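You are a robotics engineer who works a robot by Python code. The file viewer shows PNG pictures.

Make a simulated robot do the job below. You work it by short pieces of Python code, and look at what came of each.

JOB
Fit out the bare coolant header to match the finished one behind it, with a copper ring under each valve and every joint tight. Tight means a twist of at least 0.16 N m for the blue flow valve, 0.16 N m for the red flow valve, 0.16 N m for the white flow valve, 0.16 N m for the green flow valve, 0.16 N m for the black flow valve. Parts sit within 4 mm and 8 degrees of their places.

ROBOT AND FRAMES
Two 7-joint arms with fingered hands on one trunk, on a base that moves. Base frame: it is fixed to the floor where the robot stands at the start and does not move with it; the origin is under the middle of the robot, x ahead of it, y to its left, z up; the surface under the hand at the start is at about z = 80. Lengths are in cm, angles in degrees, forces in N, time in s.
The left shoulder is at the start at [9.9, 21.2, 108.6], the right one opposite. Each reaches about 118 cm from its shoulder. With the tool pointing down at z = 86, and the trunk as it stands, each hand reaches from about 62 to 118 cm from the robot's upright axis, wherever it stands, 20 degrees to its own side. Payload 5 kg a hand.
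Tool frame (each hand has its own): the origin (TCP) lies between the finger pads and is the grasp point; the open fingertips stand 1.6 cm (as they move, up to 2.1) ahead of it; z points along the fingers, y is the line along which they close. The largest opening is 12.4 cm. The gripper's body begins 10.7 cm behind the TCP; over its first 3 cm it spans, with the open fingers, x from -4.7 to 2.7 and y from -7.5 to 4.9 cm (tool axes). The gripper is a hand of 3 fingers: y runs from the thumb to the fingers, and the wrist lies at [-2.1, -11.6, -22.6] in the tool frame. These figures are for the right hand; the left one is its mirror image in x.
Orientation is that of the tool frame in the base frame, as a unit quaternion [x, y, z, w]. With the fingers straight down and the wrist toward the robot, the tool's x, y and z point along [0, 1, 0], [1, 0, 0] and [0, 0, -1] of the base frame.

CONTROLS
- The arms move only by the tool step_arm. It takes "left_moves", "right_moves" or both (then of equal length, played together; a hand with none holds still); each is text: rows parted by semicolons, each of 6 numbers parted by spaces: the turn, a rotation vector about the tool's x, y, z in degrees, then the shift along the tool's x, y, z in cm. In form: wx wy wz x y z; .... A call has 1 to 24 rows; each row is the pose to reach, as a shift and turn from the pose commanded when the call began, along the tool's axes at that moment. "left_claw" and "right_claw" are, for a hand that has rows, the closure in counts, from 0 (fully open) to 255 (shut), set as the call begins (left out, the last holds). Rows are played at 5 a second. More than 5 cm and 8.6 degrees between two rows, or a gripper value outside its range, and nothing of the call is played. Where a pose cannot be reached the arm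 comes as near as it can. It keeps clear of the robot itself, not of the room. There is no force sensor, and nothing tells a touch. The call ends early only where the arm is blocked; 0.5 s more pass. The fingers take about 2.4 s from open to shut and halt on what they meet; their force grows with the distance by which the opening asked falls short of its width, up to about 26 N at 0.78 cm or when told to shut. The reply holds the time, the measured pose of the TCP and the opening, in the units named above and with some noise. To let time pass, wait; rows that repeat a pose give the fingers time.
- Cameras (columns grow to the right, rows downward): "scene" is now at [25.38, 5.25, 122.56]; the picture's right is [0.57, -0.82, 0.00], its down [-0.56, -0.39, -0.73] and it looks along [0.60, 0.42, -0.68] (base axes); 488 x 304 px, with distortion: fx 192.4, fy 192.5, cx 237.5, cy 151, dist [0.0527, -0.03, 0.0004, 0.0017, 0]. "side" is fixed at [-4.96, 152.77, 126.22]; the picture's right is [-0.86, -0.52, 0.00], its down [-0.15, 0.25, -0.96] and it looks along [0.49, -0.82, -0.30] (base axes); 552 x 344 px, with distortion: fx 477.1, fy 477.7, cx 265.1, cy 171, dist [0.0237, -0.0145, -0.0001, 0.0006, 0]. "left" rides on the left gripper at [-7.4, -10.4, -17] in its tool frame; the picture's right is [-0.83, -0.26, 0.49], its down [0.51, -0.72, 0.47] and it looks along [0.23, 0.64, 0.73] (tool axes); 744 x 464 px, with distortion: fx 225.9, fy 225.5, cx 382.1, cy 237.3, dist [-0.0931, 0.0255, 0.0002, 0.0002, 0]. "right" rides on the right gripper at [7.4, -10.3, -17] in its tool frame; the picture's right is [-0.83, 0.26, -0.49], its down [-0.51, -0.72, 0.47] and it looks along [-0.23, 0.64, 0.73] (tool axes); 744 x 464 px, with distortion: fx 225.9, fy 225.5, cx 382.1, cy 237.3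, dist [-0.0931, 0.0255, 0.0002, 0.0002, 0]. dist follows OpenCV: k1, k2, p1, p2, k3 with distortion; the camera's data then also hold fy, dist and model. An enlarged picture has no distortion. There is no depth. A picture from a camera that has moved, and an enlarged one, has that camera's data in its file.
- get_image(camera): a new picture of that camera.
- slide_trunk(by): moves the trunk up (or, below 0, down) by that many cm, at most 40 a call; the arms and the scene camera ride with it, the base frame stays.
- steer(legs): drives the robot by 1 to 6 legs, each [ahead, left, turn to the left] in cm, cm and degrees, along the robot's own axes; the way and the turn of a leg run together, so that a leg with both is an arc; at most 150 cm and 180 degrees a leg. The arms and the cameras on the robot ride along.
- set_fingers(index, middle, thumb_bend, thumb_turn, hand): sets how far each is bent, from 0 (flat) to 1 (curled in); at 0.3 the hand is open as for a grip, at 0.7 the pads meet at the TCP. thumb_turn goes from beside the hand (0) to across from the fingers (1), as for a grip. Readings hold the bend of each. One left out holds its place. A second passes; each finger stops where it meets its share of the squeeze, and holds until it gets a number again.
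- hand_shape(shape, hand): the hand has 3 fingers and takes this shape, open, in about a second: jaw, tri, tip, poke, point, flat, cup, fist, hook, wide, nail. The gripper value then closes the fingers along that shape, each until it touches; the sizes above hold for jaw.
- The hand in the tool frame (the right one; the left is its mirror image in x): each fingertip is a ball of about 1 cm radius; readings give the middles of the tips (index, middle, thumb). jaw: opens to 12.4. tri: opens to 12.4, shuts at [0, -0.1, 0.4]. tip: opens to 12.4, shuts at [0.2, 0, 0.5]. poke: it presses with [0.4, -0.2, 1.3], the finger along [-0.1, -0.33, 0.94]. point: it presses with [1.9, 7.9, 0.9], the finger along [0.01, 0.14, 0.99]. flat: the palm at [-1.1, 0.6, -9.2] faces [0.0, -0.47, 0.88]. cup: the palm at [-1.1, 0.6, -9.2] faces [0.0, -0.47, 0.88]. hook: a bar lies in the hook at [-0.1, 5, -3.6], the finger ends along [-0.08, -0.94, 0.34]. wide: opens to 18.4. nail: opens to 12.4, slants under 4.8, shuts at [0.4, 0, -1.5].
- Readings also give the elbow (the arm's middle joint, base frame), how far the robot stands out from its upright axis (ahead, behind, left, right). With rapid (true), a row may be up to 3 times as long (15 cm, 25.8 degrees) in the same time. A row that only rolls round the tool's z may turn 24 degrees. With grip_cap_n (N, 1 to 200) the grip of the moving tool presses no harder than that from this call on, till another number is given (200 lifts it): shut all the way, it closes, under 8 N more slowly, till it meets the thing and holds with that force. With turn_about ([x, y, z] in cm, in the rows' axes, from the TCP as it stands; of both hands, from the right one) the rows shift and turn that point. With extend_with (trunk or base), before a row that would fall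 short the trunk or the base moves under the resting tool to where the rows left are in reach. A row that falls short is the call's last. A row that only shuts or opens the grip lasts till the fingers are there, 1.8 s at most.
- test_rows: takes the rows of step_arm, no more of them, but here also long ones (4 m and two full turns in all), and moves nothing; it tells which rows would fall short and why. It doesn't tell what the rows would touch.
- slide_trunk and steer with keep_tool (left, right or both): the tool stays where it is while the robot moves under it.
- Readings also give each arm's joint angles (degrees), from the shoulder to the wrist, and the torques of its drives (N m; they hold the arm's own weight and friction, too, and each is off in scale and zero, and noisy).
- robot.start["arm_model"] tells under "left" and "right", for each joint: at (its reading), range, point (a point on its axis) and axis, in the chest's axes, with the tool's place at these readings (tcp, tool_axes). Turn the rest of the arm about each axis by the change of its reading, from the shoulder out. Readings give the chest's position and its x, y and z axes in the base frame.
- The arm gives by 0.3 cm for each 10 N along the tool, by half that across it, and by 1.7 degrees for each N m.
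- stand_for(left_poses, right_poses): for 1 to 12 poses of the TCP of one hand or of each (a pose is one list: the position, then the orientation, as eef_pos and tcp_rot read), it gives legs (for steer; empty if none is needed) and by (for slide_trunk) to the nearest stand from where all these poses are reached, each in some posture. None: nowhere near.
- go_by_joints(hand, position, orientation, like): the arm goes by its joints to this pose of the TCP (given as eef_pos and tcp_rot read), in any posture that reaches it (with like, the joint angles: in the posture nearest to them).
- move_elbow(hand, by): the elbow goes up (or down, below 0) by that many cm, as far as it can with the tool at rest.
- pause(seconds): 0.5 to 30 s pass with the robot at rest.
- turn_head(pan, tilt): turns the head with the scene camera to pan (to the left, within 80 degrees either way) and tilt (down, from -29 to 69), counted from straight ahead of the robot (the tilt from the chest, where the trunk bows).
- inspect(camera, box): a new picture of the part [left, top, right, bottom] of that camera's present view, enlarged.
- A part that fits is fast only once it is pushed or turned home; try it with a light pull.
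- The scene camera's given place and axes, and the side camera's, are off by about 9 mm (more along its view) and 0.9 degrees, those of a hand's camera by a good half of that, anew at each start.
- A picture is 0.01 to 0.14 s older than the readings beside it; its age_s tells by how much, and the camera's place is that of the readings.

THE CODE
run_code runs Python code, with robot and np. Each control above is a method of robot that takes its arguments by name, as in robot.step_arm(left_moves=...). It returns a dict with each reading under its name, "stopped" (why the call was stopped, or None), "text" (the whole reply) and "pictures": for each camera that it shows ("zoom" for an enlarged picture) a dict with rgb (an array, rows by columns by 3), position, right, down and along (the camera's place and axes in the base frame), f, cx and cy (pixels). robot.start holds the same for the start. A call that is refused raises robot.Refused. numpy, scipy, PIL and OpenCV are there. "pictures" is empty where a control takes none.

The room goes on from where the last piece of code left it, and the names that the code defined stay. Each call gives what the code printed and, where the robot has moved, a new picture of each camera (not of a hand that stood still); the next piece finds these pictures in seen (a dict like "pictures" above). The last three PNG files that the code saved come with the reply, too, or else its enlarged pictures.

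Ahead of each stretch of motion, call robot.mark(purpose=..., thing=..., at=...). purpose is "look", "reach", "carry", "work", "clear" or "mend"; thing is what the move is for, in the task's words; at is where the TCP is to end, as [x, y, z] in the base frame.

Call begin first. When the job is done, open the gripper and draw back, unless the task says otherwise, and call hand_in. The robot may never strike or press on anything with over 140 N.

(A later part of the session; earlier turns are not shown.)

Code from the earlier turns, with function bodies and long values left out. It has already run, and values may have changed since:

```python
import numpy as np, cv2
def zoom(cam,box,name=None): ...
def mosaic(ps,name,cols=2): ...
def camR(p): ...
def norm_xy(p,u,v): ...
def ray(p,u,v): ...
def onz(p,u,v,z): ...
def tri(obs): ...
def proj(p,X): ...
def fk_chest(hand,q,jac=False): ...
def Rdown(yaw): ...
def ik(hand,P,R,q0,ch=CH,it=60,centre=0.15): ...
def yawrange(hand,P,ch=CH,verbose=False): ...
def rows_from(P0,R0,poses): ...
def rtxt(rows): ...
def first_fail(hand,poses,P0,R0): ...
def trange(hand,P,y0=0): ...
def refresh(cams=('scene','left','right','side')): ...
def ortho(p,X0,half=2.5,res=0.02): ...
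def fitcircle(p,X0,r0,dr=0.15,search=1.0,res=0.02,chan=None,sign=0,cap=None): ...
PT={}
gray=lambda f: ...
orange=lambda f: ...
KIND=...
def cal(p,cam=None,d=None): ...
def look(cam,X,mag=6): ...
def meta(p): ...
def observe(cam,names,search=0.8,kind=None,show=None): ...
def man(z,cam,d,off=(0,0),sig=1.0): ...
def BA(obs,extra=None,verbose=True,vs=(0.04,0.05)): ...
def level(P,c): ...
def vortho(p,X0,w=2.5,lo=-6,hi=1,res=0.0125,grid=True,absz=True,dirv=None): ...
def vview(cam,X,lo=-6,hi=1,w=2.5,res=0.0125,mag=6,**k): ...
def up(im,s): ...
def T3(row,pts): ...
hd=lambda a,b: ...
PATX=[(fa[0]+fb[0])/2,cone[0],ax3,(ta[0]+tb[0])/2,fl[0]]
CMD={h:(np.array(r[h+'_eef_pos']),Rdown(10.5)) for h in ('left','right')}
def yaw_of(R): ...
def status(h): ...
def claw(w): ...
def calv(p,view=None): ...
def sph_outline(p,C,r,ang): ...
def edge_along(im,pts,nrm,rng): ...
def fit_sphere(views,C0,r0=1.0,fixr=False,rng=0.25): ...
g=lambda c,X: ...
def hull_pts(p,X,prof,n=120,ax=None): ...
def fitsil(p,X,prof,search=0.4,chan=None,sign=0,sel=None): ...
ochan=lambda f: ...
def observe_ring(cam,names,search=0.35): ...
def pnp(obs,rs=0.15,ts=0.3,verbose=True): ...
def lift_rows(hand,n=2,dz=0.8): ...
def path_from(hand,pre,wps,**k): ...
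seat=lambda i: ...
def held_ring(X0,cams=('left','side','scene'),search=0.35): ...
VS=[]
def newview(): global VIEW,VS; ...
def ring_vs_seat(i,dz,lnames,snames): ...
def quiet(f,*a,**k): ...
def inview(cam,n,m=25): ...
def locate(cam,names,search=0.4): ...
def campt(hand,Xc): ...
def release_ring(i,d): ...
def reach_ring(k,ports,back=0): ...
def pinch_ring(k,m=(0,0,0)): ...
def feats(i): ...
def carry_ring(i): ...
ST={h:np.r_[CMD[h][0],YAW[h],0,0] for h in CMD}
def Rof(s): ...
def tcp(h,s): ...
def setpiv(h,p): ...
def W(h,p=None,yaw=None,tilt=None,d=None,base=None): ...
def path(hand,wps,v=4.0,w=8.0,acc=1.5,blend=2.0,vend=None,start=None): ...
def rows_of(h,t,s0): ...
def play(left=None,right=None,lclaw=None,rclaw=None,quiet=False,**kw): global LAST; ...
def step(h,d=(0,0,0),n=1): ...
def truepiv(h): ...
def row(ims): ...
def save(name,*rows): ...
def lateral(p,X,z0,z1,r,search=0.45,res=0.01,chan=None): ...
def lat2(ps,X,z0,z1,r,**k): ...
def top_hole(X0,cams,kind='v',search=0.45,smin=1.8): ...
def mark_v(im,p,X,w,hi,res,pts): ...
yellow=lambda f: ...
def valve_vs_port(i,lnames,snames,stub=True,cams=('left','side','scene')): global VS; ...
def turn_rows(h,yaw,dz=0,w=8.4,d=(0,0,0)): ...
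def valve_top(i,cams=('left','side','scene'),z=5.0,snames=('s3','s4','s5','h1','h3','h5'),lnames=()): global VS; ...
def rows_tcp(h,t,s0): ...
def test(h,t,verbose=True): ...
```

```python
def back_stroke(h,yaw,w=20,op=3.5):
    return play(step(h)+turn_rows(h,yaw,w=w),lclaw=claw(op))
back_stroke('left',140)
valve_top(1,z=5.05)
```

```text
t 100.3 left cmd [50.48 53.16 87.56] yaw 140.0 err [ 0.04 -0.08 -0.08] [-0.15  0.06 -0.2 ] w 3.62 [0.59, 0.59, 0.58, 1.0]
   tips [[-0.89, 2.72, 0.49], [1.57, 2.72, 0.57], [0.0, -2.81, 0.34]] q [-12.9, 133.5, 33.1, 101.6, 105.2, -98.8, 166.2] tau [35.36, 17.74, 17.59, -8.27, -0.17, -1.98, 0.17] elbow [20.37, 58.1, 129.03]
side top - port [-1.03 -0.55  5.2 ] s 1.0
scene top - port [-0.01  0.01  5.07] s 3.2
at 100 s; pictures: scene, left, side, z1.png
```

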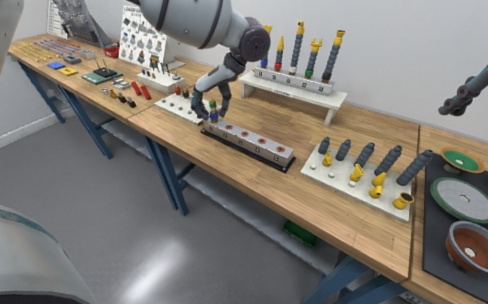

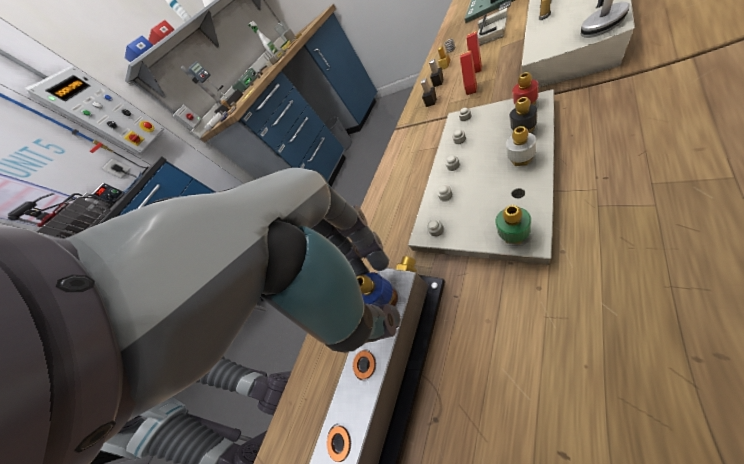

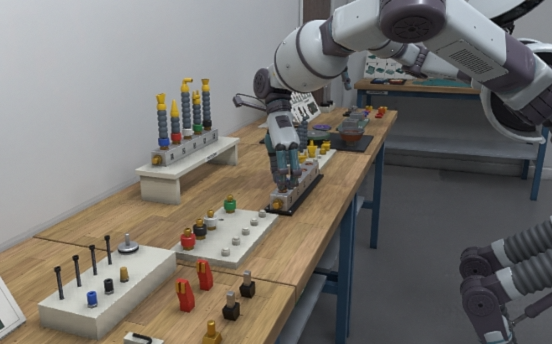

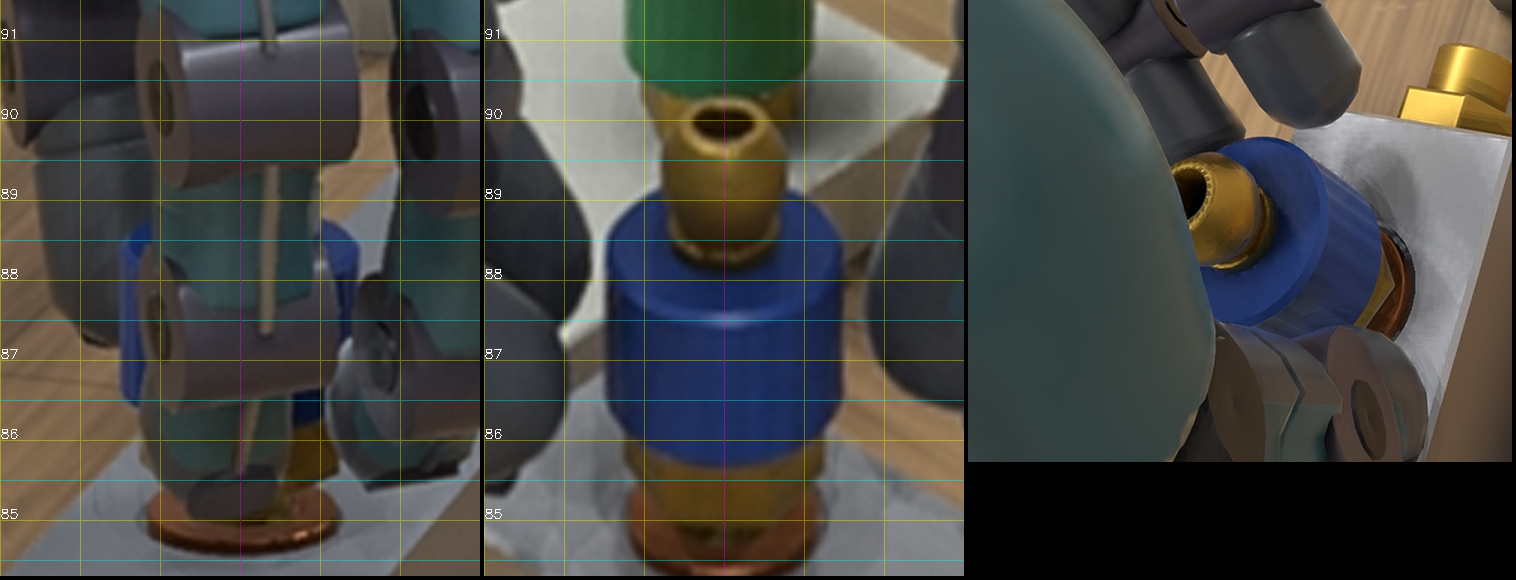

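```python
def fwd_stroke(h,yaw,w=15,cap=14):
    return play(step(h)+turn_rows(h,yaw,w=w),lclaw=255,grip_cap_n=cap)
fwd_stroke('left',-160)
valve_top(1,z=4.95)
```

```text
t 105.8 left cmd [50.16 53.25 87.56] yaw -160.0 err [-0.01 -0.01 -0.06] [ 0.12 -0.23  0.2 ] w 1.65 [0.65, 0.63, 0.65, 1.0]
   tips [[-0.96, 1.73, 0.52], [1.62, 2.02, 0.52], [-0.06, -2.15, 0.36]] q [-22.4, 127.1, 44.1, 86.4, 129.9, -103.9, -148.3] tau [36.33, 17.48, 19.22, -6.69, 1.16, -1.73, 0.16] elbow [19.71, 60.94, 122.43]
side top - port [-0.01 -0.01  4.97] s 2.6
scene top - port [-0.01  0.01  4.96] s 3.1
at 106 s; pictures: scene, left, side, z1.png
```

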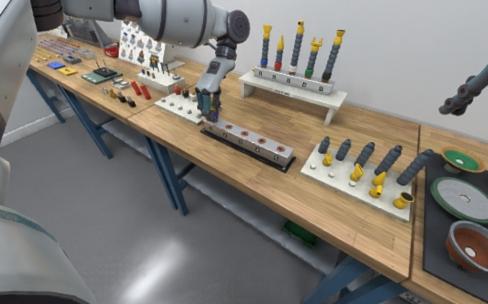

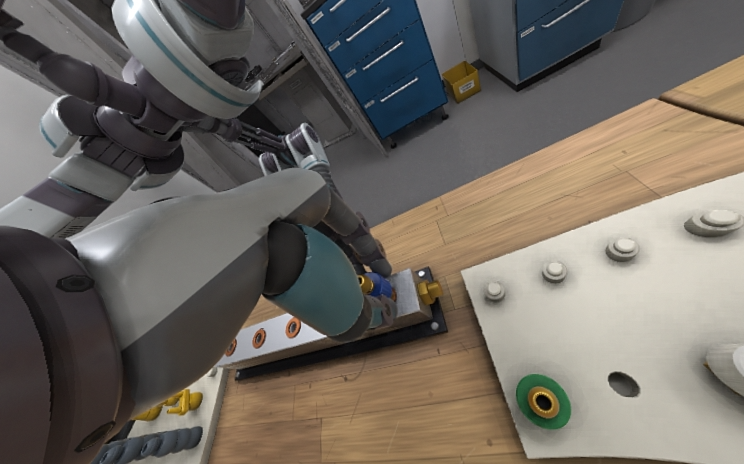

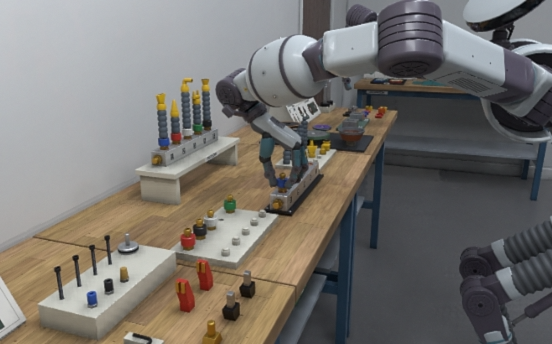

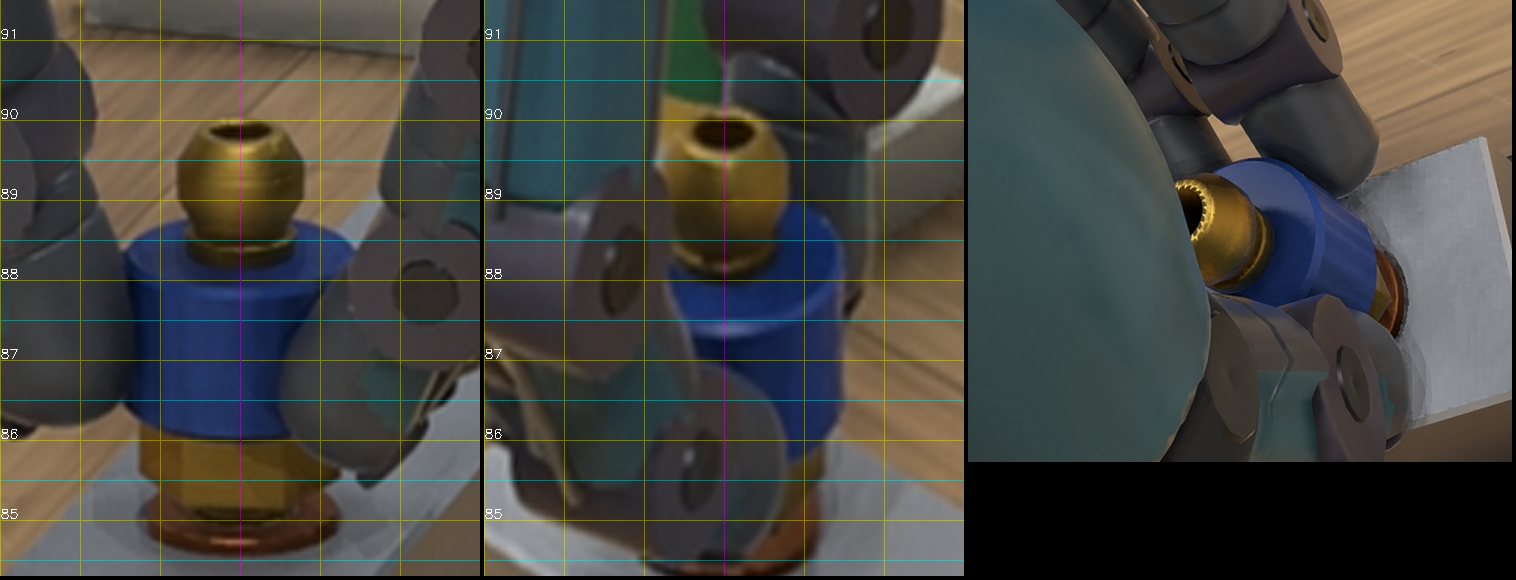

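```python
back_stroke('left',140);fwd_stroke('left',-160,w=17)
valve_top(1,z=4.85)
```

```text
t 111.2 left cmd [50.48 53.16 87.56] yaw 140.0 err [-0.02 -0.07 -0.07] [-0.26  0.01  0.05] w 3.26 [0.59, 0.58, 0.6, 1.0]
   tips [[-0.91, 2.66, 0.49], [1.54, 2.69, 0.49], [0.06, -2.79, 0.33]] q [-12.6, 133.7, 32.6, 101.6, 105.5, -98.3, 166.1] tau [35.05, 18.11, 17.41, -8.23, -0.17, -1.96, 0.12] elbow [20.11, 57.54, 129.14]
t 116.4 left cmd [50.16 53.25 87.56] yaw -160.0 err [ 0.    0.01 -0.06] [-0.32 -0.06 -0.05] w 1.97 [0.66, 0.63, 0.63, 1.0]
   tips [[-0.84, 1.77, 0.43], [1.61, 2.06, 0.63], [0.12, -2.14, 0.35]] q [-21.2, 128.3, 41.1, 86.3, 131.2, -102.4, -149.6] tau [39.3, 19.38, 20.96, -7.02, 1.48, -1.22, 0.0] elbow [20.02, 60.29, 123.37]
side top - port [-0.01 -0.01  4.87] s 2.6
scene top - port [-0.01  0.01  4.84] s 3.1
at 116 s; pictures: scene, left, side, z1.png
```

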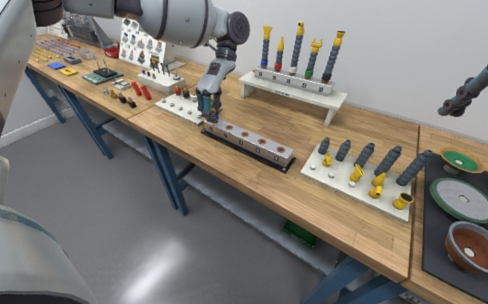

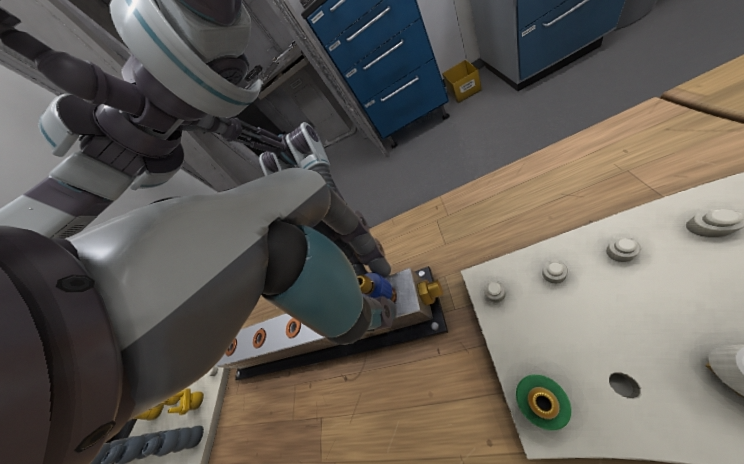

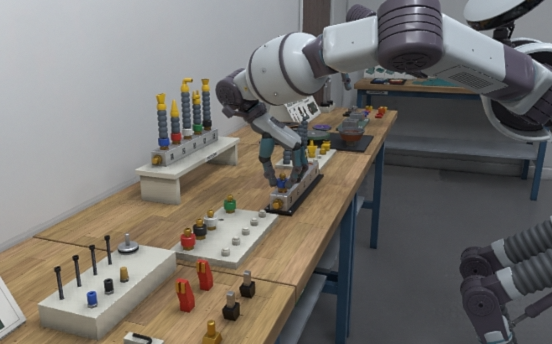

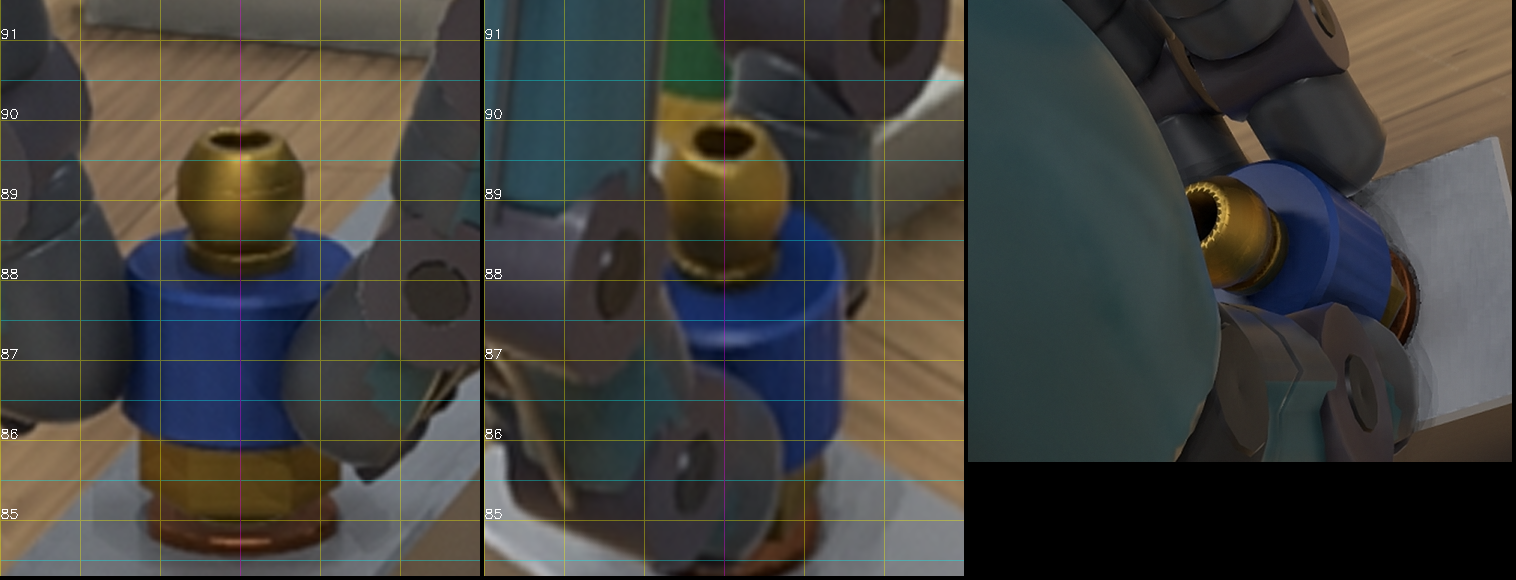

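```python
back_stroke('left',140);fwd_stroke('left',-160,w=17)
valve_top(1,z=4.75)
p=PT['p1'];X=np.r_[p[:2],85.8]
save('z2.png',[vortho(calv(look('side',X)),X,2,-1.4,1.4,0.005,grid=False),vortho(calv(look('side',np.r_[PATX[0][:2],94.2])),np.r_[PATX[0][:2],94.2],2,-1.4,1.4,0.005,grid=False)])
```

```text
t 121.8 left cmd [50.48 53.16 87.56] yaw 140.0 err [ 0.16 -0.1  -0.  ] [-0.05  0.1   0.21] w 3.54 [0.59, 0.59, 0.58, 1.0]
   tips [[-0.86, 2.64, 0.49], [1.53, 2.74, 0.46], [-0.01, -2.76, 0.28]] q [-11.0, 136.0, 29.2, 101.2, 107.5, -96.1, 165.4] tau [36.14, 16.59, 16.89, -8.34, -0.09, -1.82, 0.1] elbow [20.99, 56.39, 130.43]
t 127.1 left cmd [50.16 53.25 87.56] yaw -160.0 err [ 0.01  0.01 -0.03] [0.16 0.03 0.2 ] w 2.12 [0.66, 0.63, 0.63, 1.0]
   tips [[-0.88, 1.66, 0.38], [1.58, 2.14, 0.53], [0.08, -2.09, 0.24]] q [-21.6, 127.9, 42.4, 86.3, 130.7, -103.3, -148.9] tau [39.01, 18.24, 20.01, -8.16, 1.32, -1.28, 0.09] elbow [19.71, 60.74, 123.28]
side top - port [-0.01 -0.01  4.75] s 2.6
scene top - port [-0.02  0.01  4.73] s 3.2
at 127 s; pictures: scene, side, z1.png, z2.png
```

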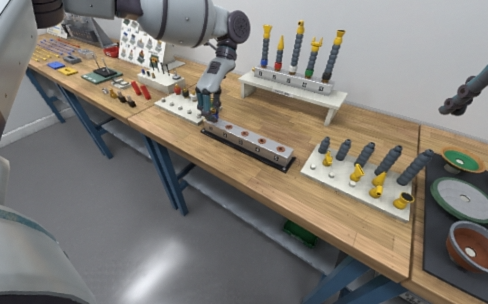

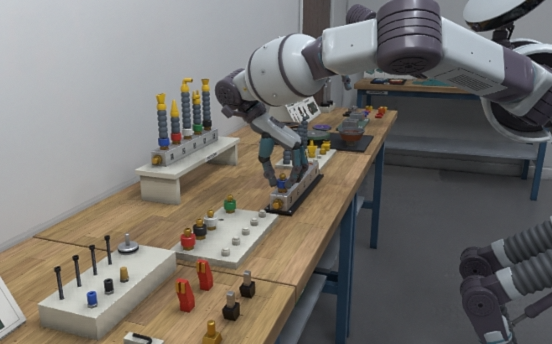

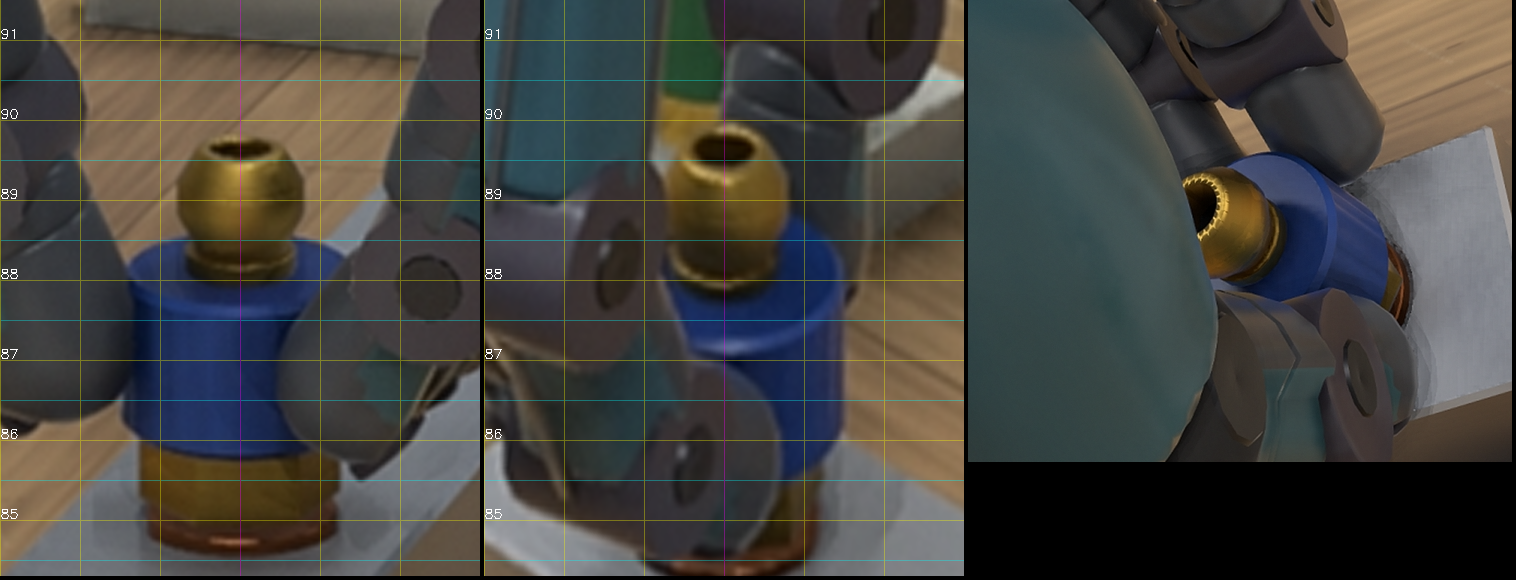

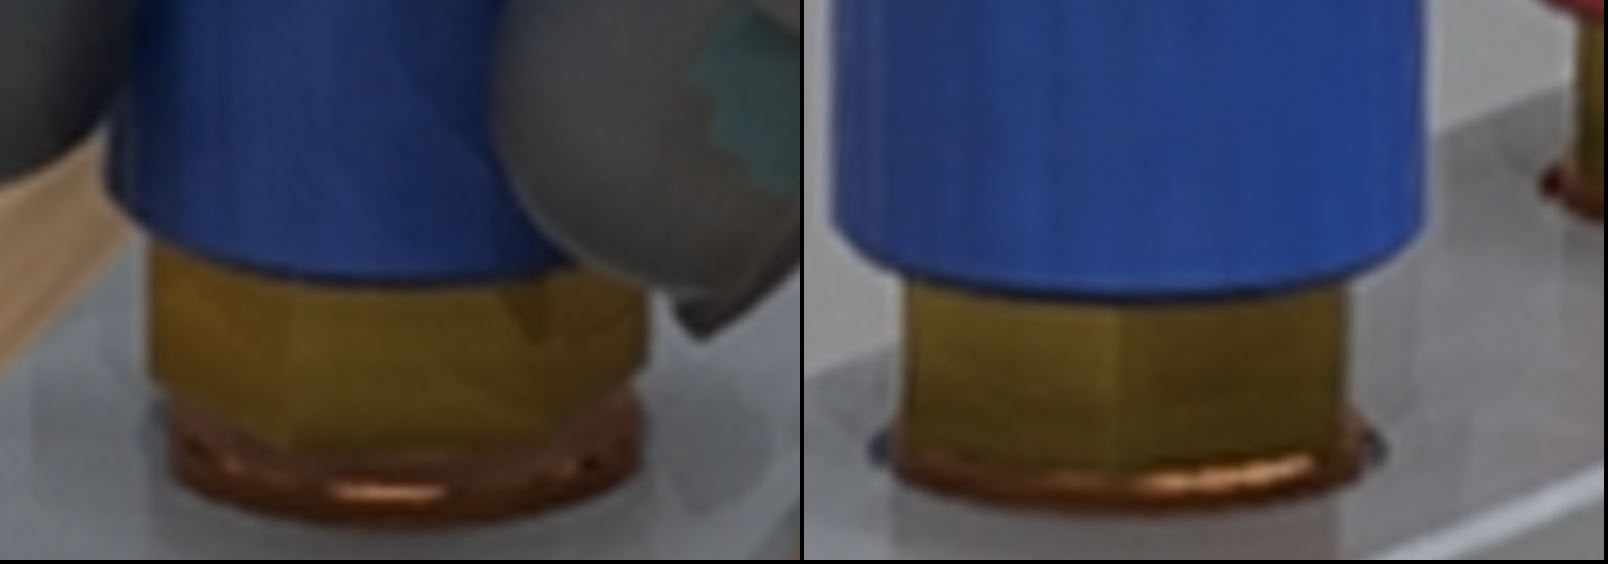

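```python
def hexview(i,extra=()):
    p=PT['p%d'%i];X=np.r_[p[:2],85.8]
    g_=lambda im:(255*(im/255.)**0.7).astype(np.uint8)
    return [g_(vortho(calv(look(c,X)),X,2,-1.6,1.2,0.008,grid=False)) for c in ('side','scene')]+[g_(look('left',p+[0,0,1.5],6)['rgb'][56:406,172:572])]
HV=[]
back_stroke('left',140);fwd_stroke('left',-40,w=17,cap=26)
valve_top(1,z=4.68);HV.append(hexview(1));save('z2.png',*HV)
```

```text
t 132.9 left cmd [50.48 53.16 87.56] yaw 140.0 err [-0.02 -0.04 -0.07] [-0.16 -0.2  -0.05] w 3.52 [0.59, 0.58, 0.59, 1.0]
   tips [[-0.75, 2.7, 0.45], [1.53, 2.81, 0.46], [0.05, -2.87, 0.36]] q [-12.1, 134.2, 31.8, 101.6, 105.9, -97.8, 166.0] tau [34.86, 17.1, 17.21, -7.28, -0.07, -2.06, 0.23] elbow [20.46, 57.48, 129.82]
t 136.9 left cmd [50.01 52.69 87.56] yaw -40.0 err [-0.11 -0.31 -0.01] [ 0.05 -0.1  -0.2 ] w 2.04 [0.67, 0.64, 0.62, 1.0]
   tips [[-0.9, 1.66, 0.36], [1.59, 1.85, 0.49], [-0.14, -2.13, 0.29]] q [5.4, 102.4, 23.8, 107.7, 120.2, -48.3, -38.2] tau [25.85, 32.82, 23.89, -9.51, -0.19, 1.11, -0.01] elbow [-1.04, 67.09, 117.27]
side top - port [-0.02 -0.01  4.68] s 2.3
scene top - port [-0.01  0.    4.68] s 3.3
at 137 s; pictures: scene, left, side, z1.png, z2.png
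```

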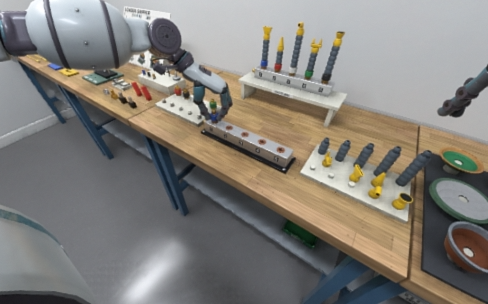

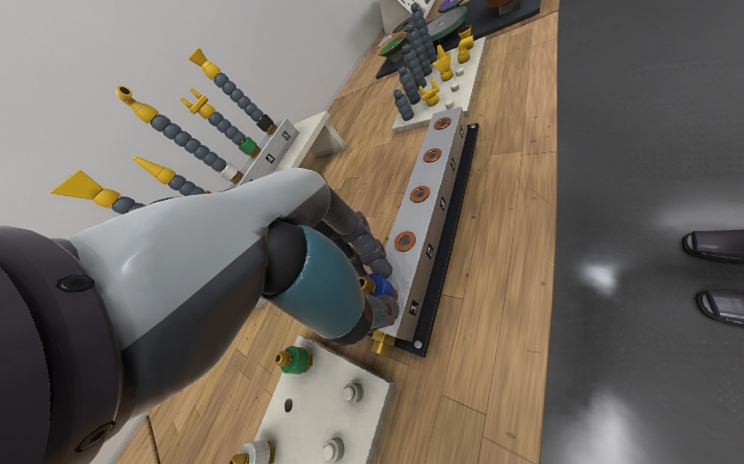

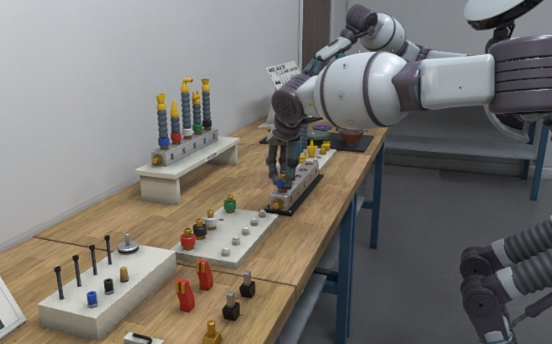

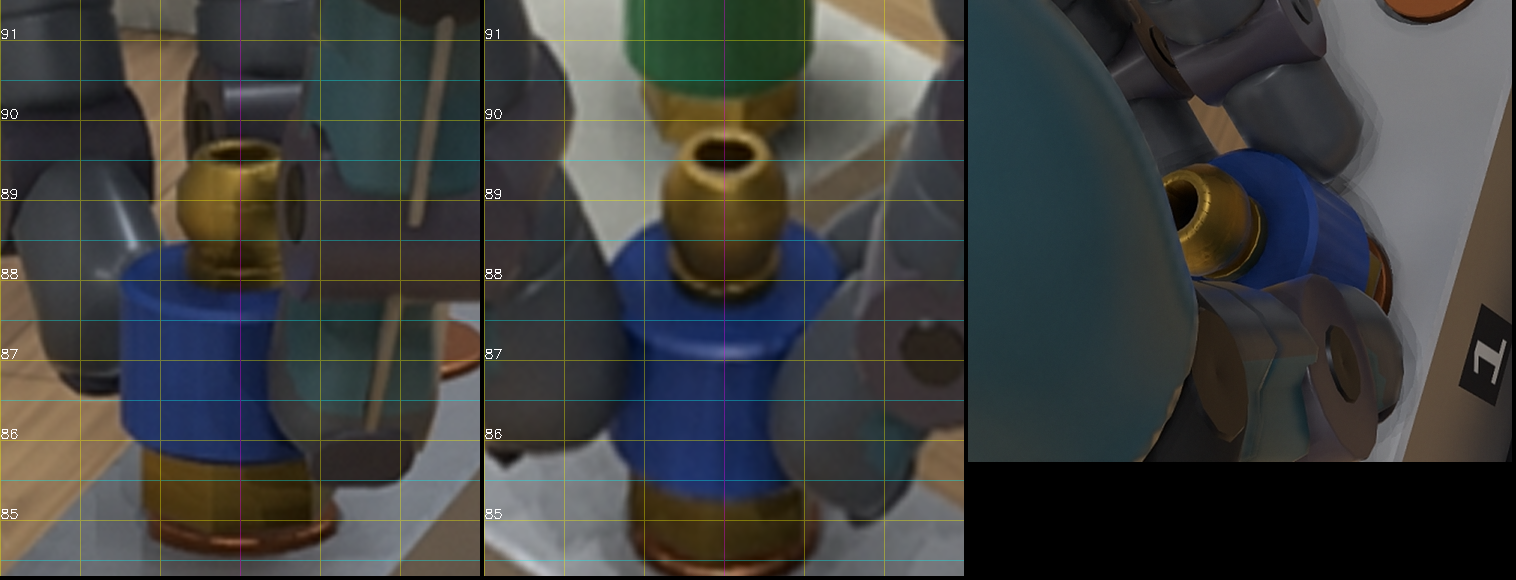

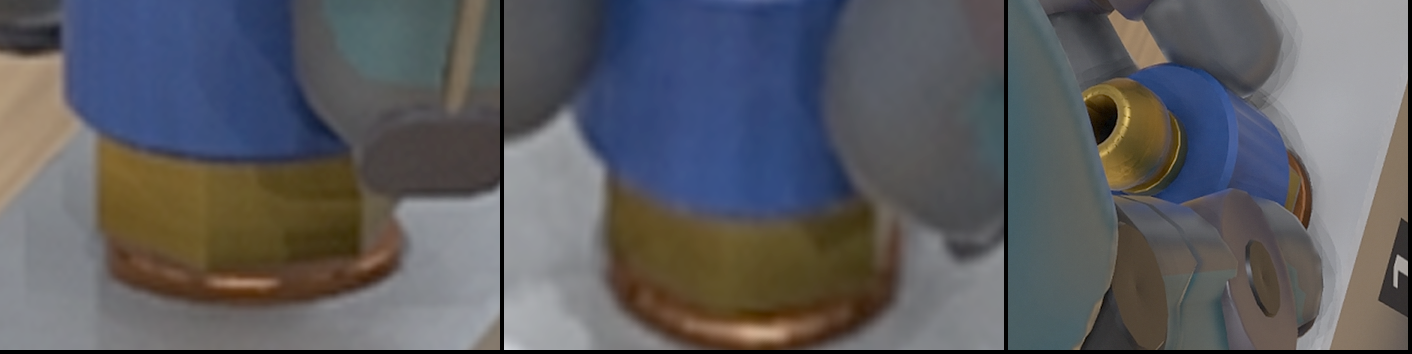

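```python
play(turn_rows('left',-100,w=12))
valve_top(1,z=4.66);HV.append(hexview(1));save('z2.png',*HV)
```

```text
t 138.8 left cmd [49.92 53.01 87.56] yaw -100.0 err [-0.19 -0.06 -0.12] [-0.46  0.04  0.13] w 2.05 [0.67, 0.64, 0.62, 1.0]
   tips [[-0.95, 1.62, 0.39], [1.61, 2.03, 0.31], [0.01, -1.98, 0.35]] q [-16.5, 116.1, 39.1, 89.4, 144.2, -80.2, -102.9] tau [33.43, 24.43, 23.73, -8.12, 1.8, 0.64, -0.2] elbow [10.78, 64.42, 120.75]
side top - port [-0.03 -0.02  4.67] s 1.5
scene top - port [-0.1   0.07  4.52] s 1.0
at 139 s; pictures: scene, left, side, z1.png, z2.png
```

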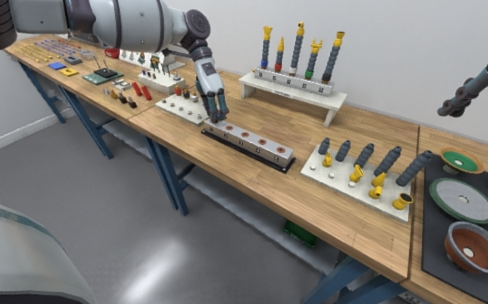

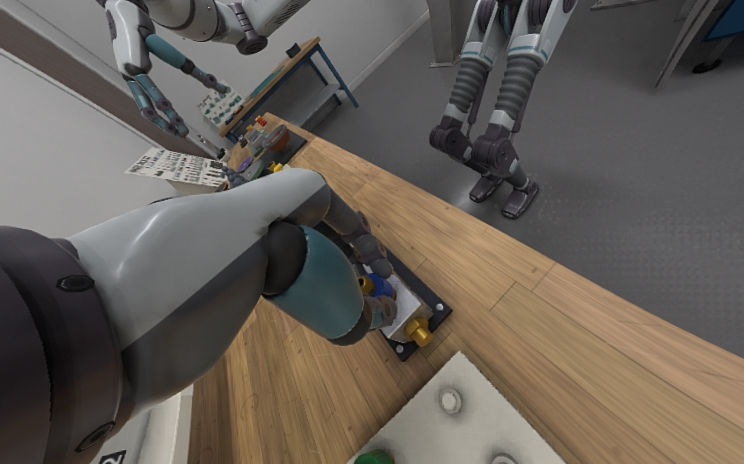

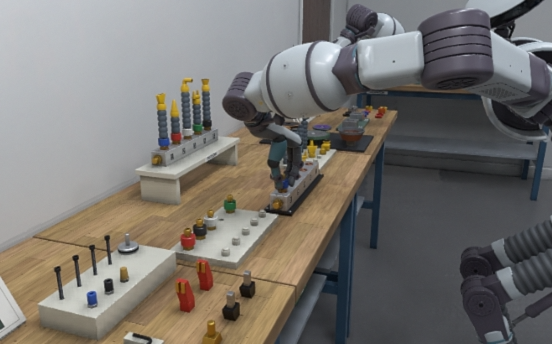

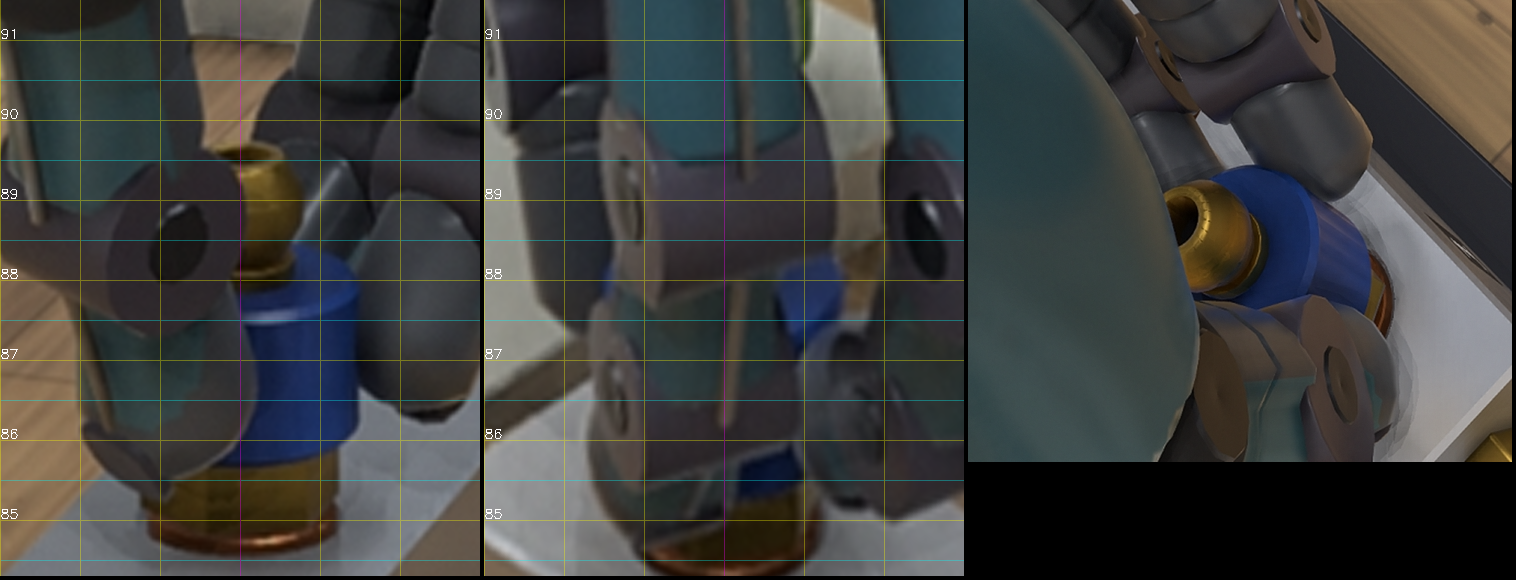

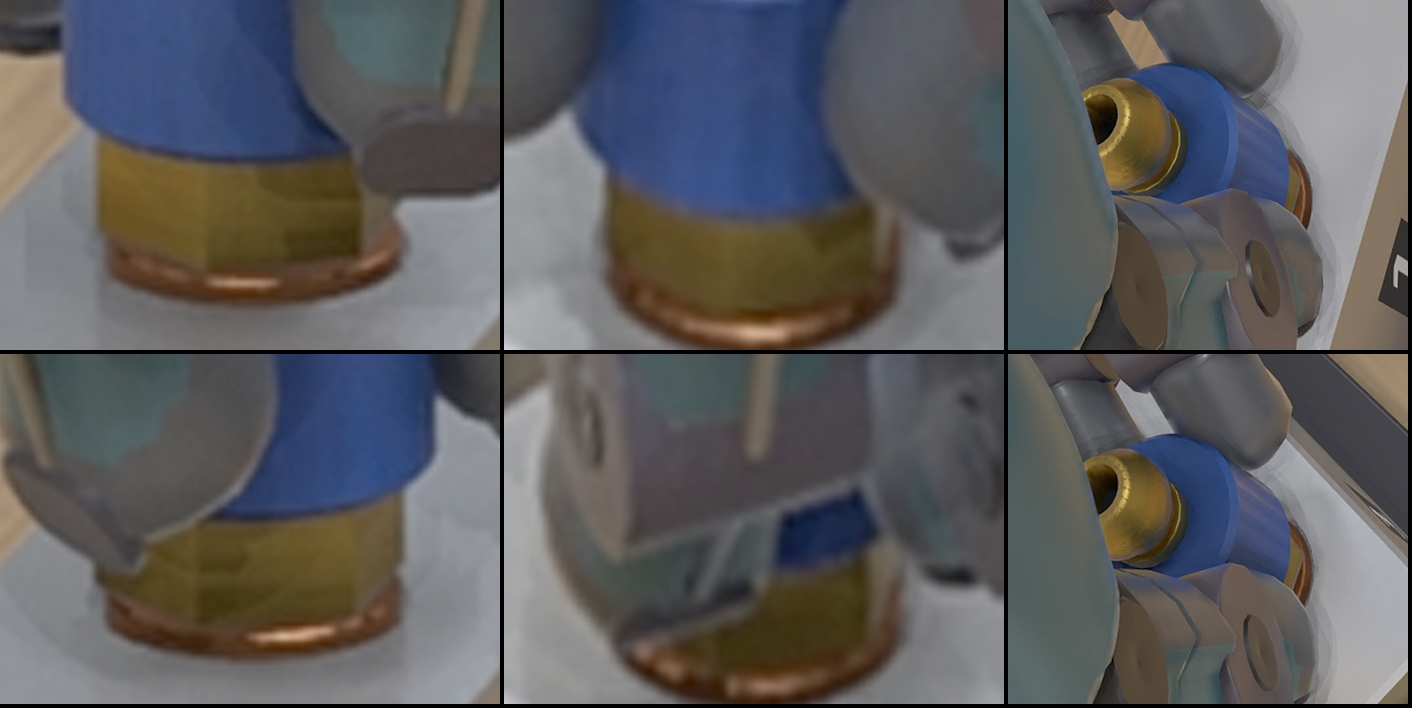

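```python
play(turn_rows('left',-140,w=10))
valve_top(1,z=4.65);HV.append(hexview(1));save('z2.png',*HV[-2:])
```

```text
t 140.4 left cmd [50.05 53.2  87.56] yaw -140.0 err [-0.16  0.05 -0.05] [-0.1   0.05 -0.05] w 2.05 [0.67, 0.63, 0.62, 1.0]
   tips [[-0.95, 1.62, 0.39], [1.61, 2.03, 0.31], [0.01, -1.98, 0.35]] q [-22.3, 124.6, 42.9, 84.8, 137.3, -98.3, -134.0] tau [38.06, 19.53, 22.15, -7.32, 1.92, -0.23, -0.01] elbow [17.76, 61.76, 122.3]
side top - port [-0.   -0.    4.66] s 2.5
scene top - port [ 0.57 -0.42  4.55] s 1.1
at 140 s; pictures: scene, left, side, z1.png, z2.png
```

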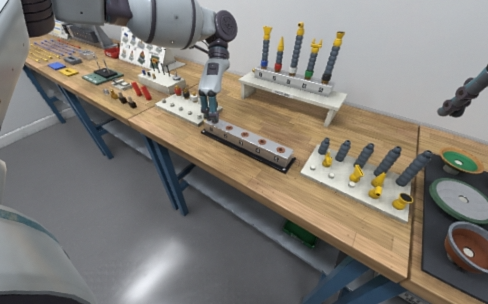

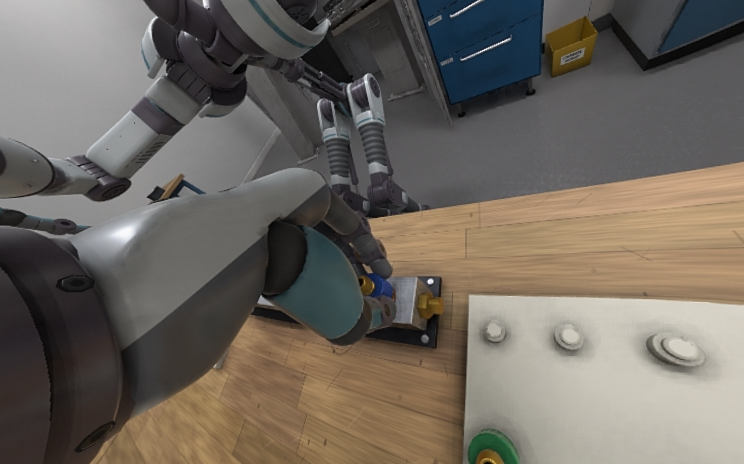

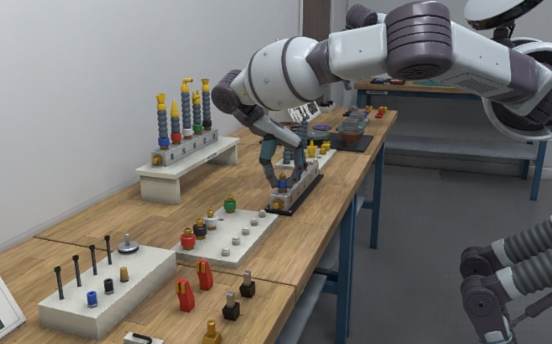

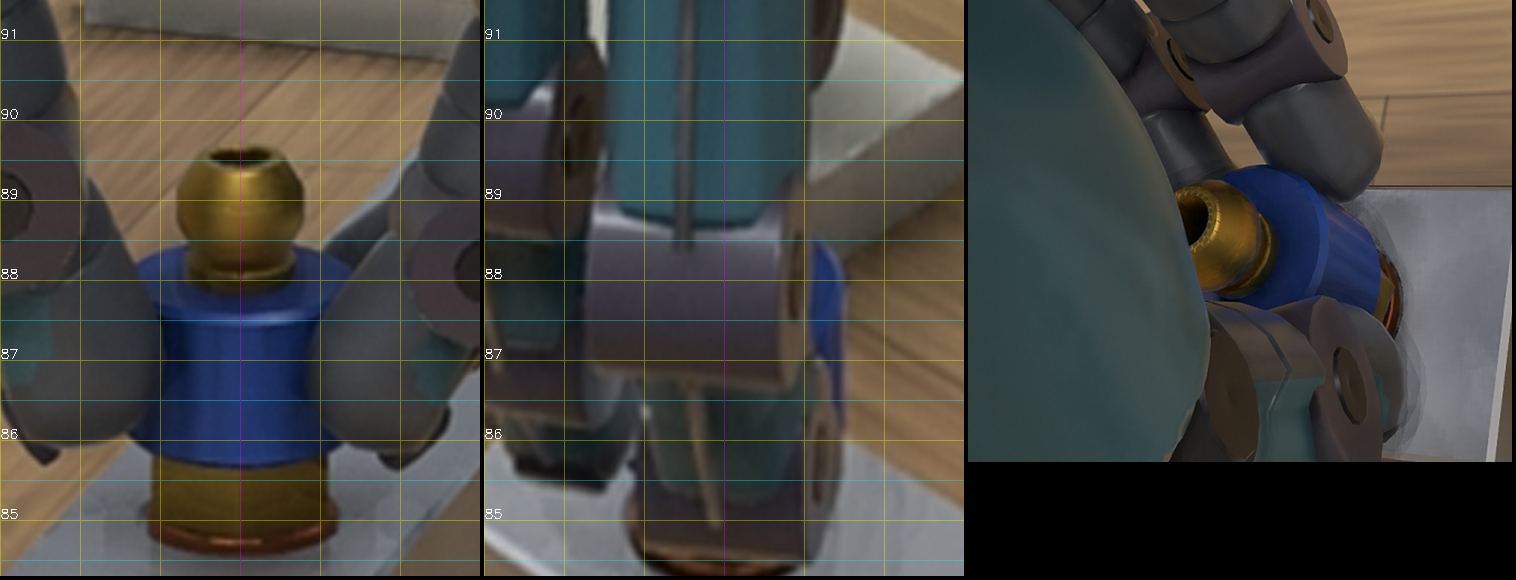

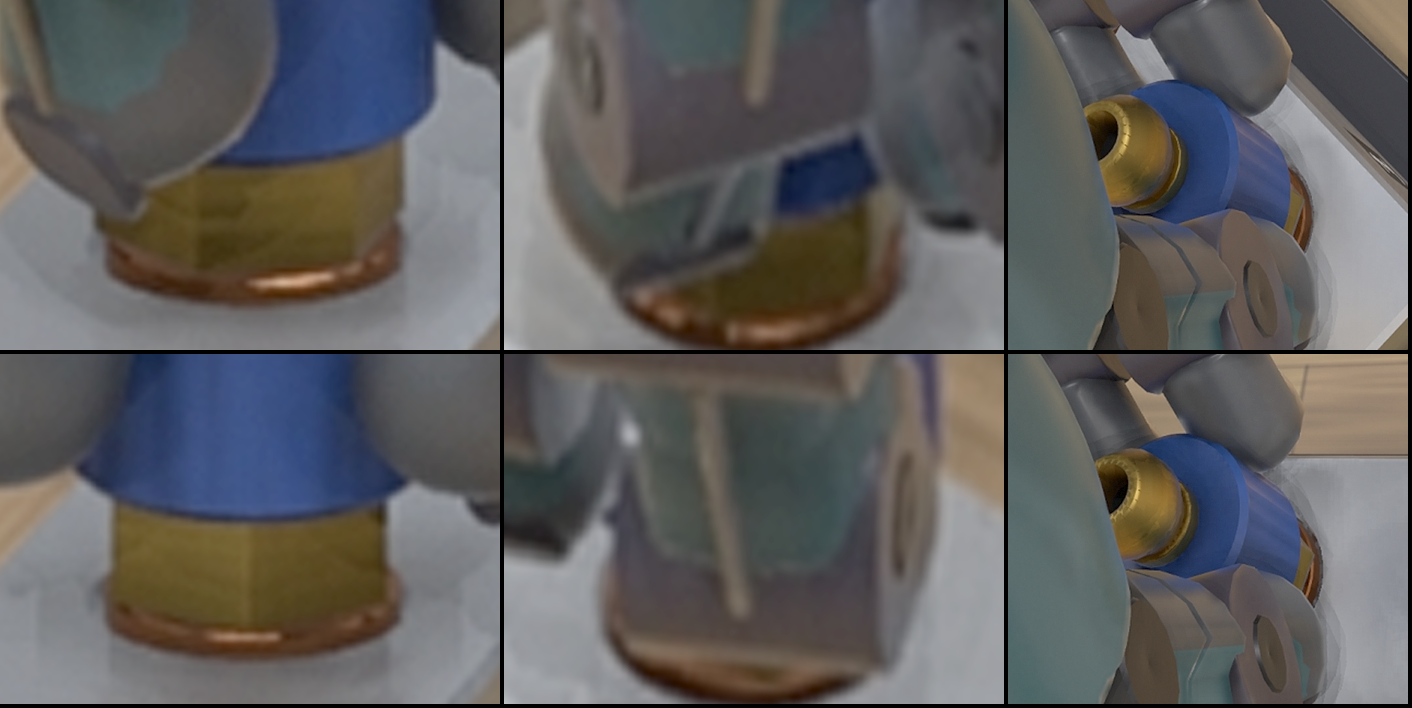

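```python
tr=turn_rows('left',-165,w=8)
if test('left',tr):
    play(tr)
    valve_top(1,z=4.65);HV.append(hexview(1));save('z2.png',*HV[-2:])
```

```text
t 141.7 left cmd [50.19 53.25 87.56] yaw -165.0 err [ 0.02 -0.02 -0.08] [-0.04  0.32  0.11] w 2.09 [0.68, 0.64, 0.62, 1.0]
   tips [[-1.02, 1.44, 0.41], [1.61, 2.03, 0.31], [0.0, -2.06, 0.37]] q [-23.0, 127.9, 43.9, 86.8, 127.8, -104.6, -152.2] tau [39.3, 18.81, 21.79, -5.78, 2.33, -1.87, -0.12] elbow [20.32, 60.59, 122.75]
side top - port [-0.02 -0.01  4.65] s 2.5
scene top - port [-0.01  0.01  4.62] s 3.2
at 142 s; pictures: scene, left, side, z1.png, z2.png
```

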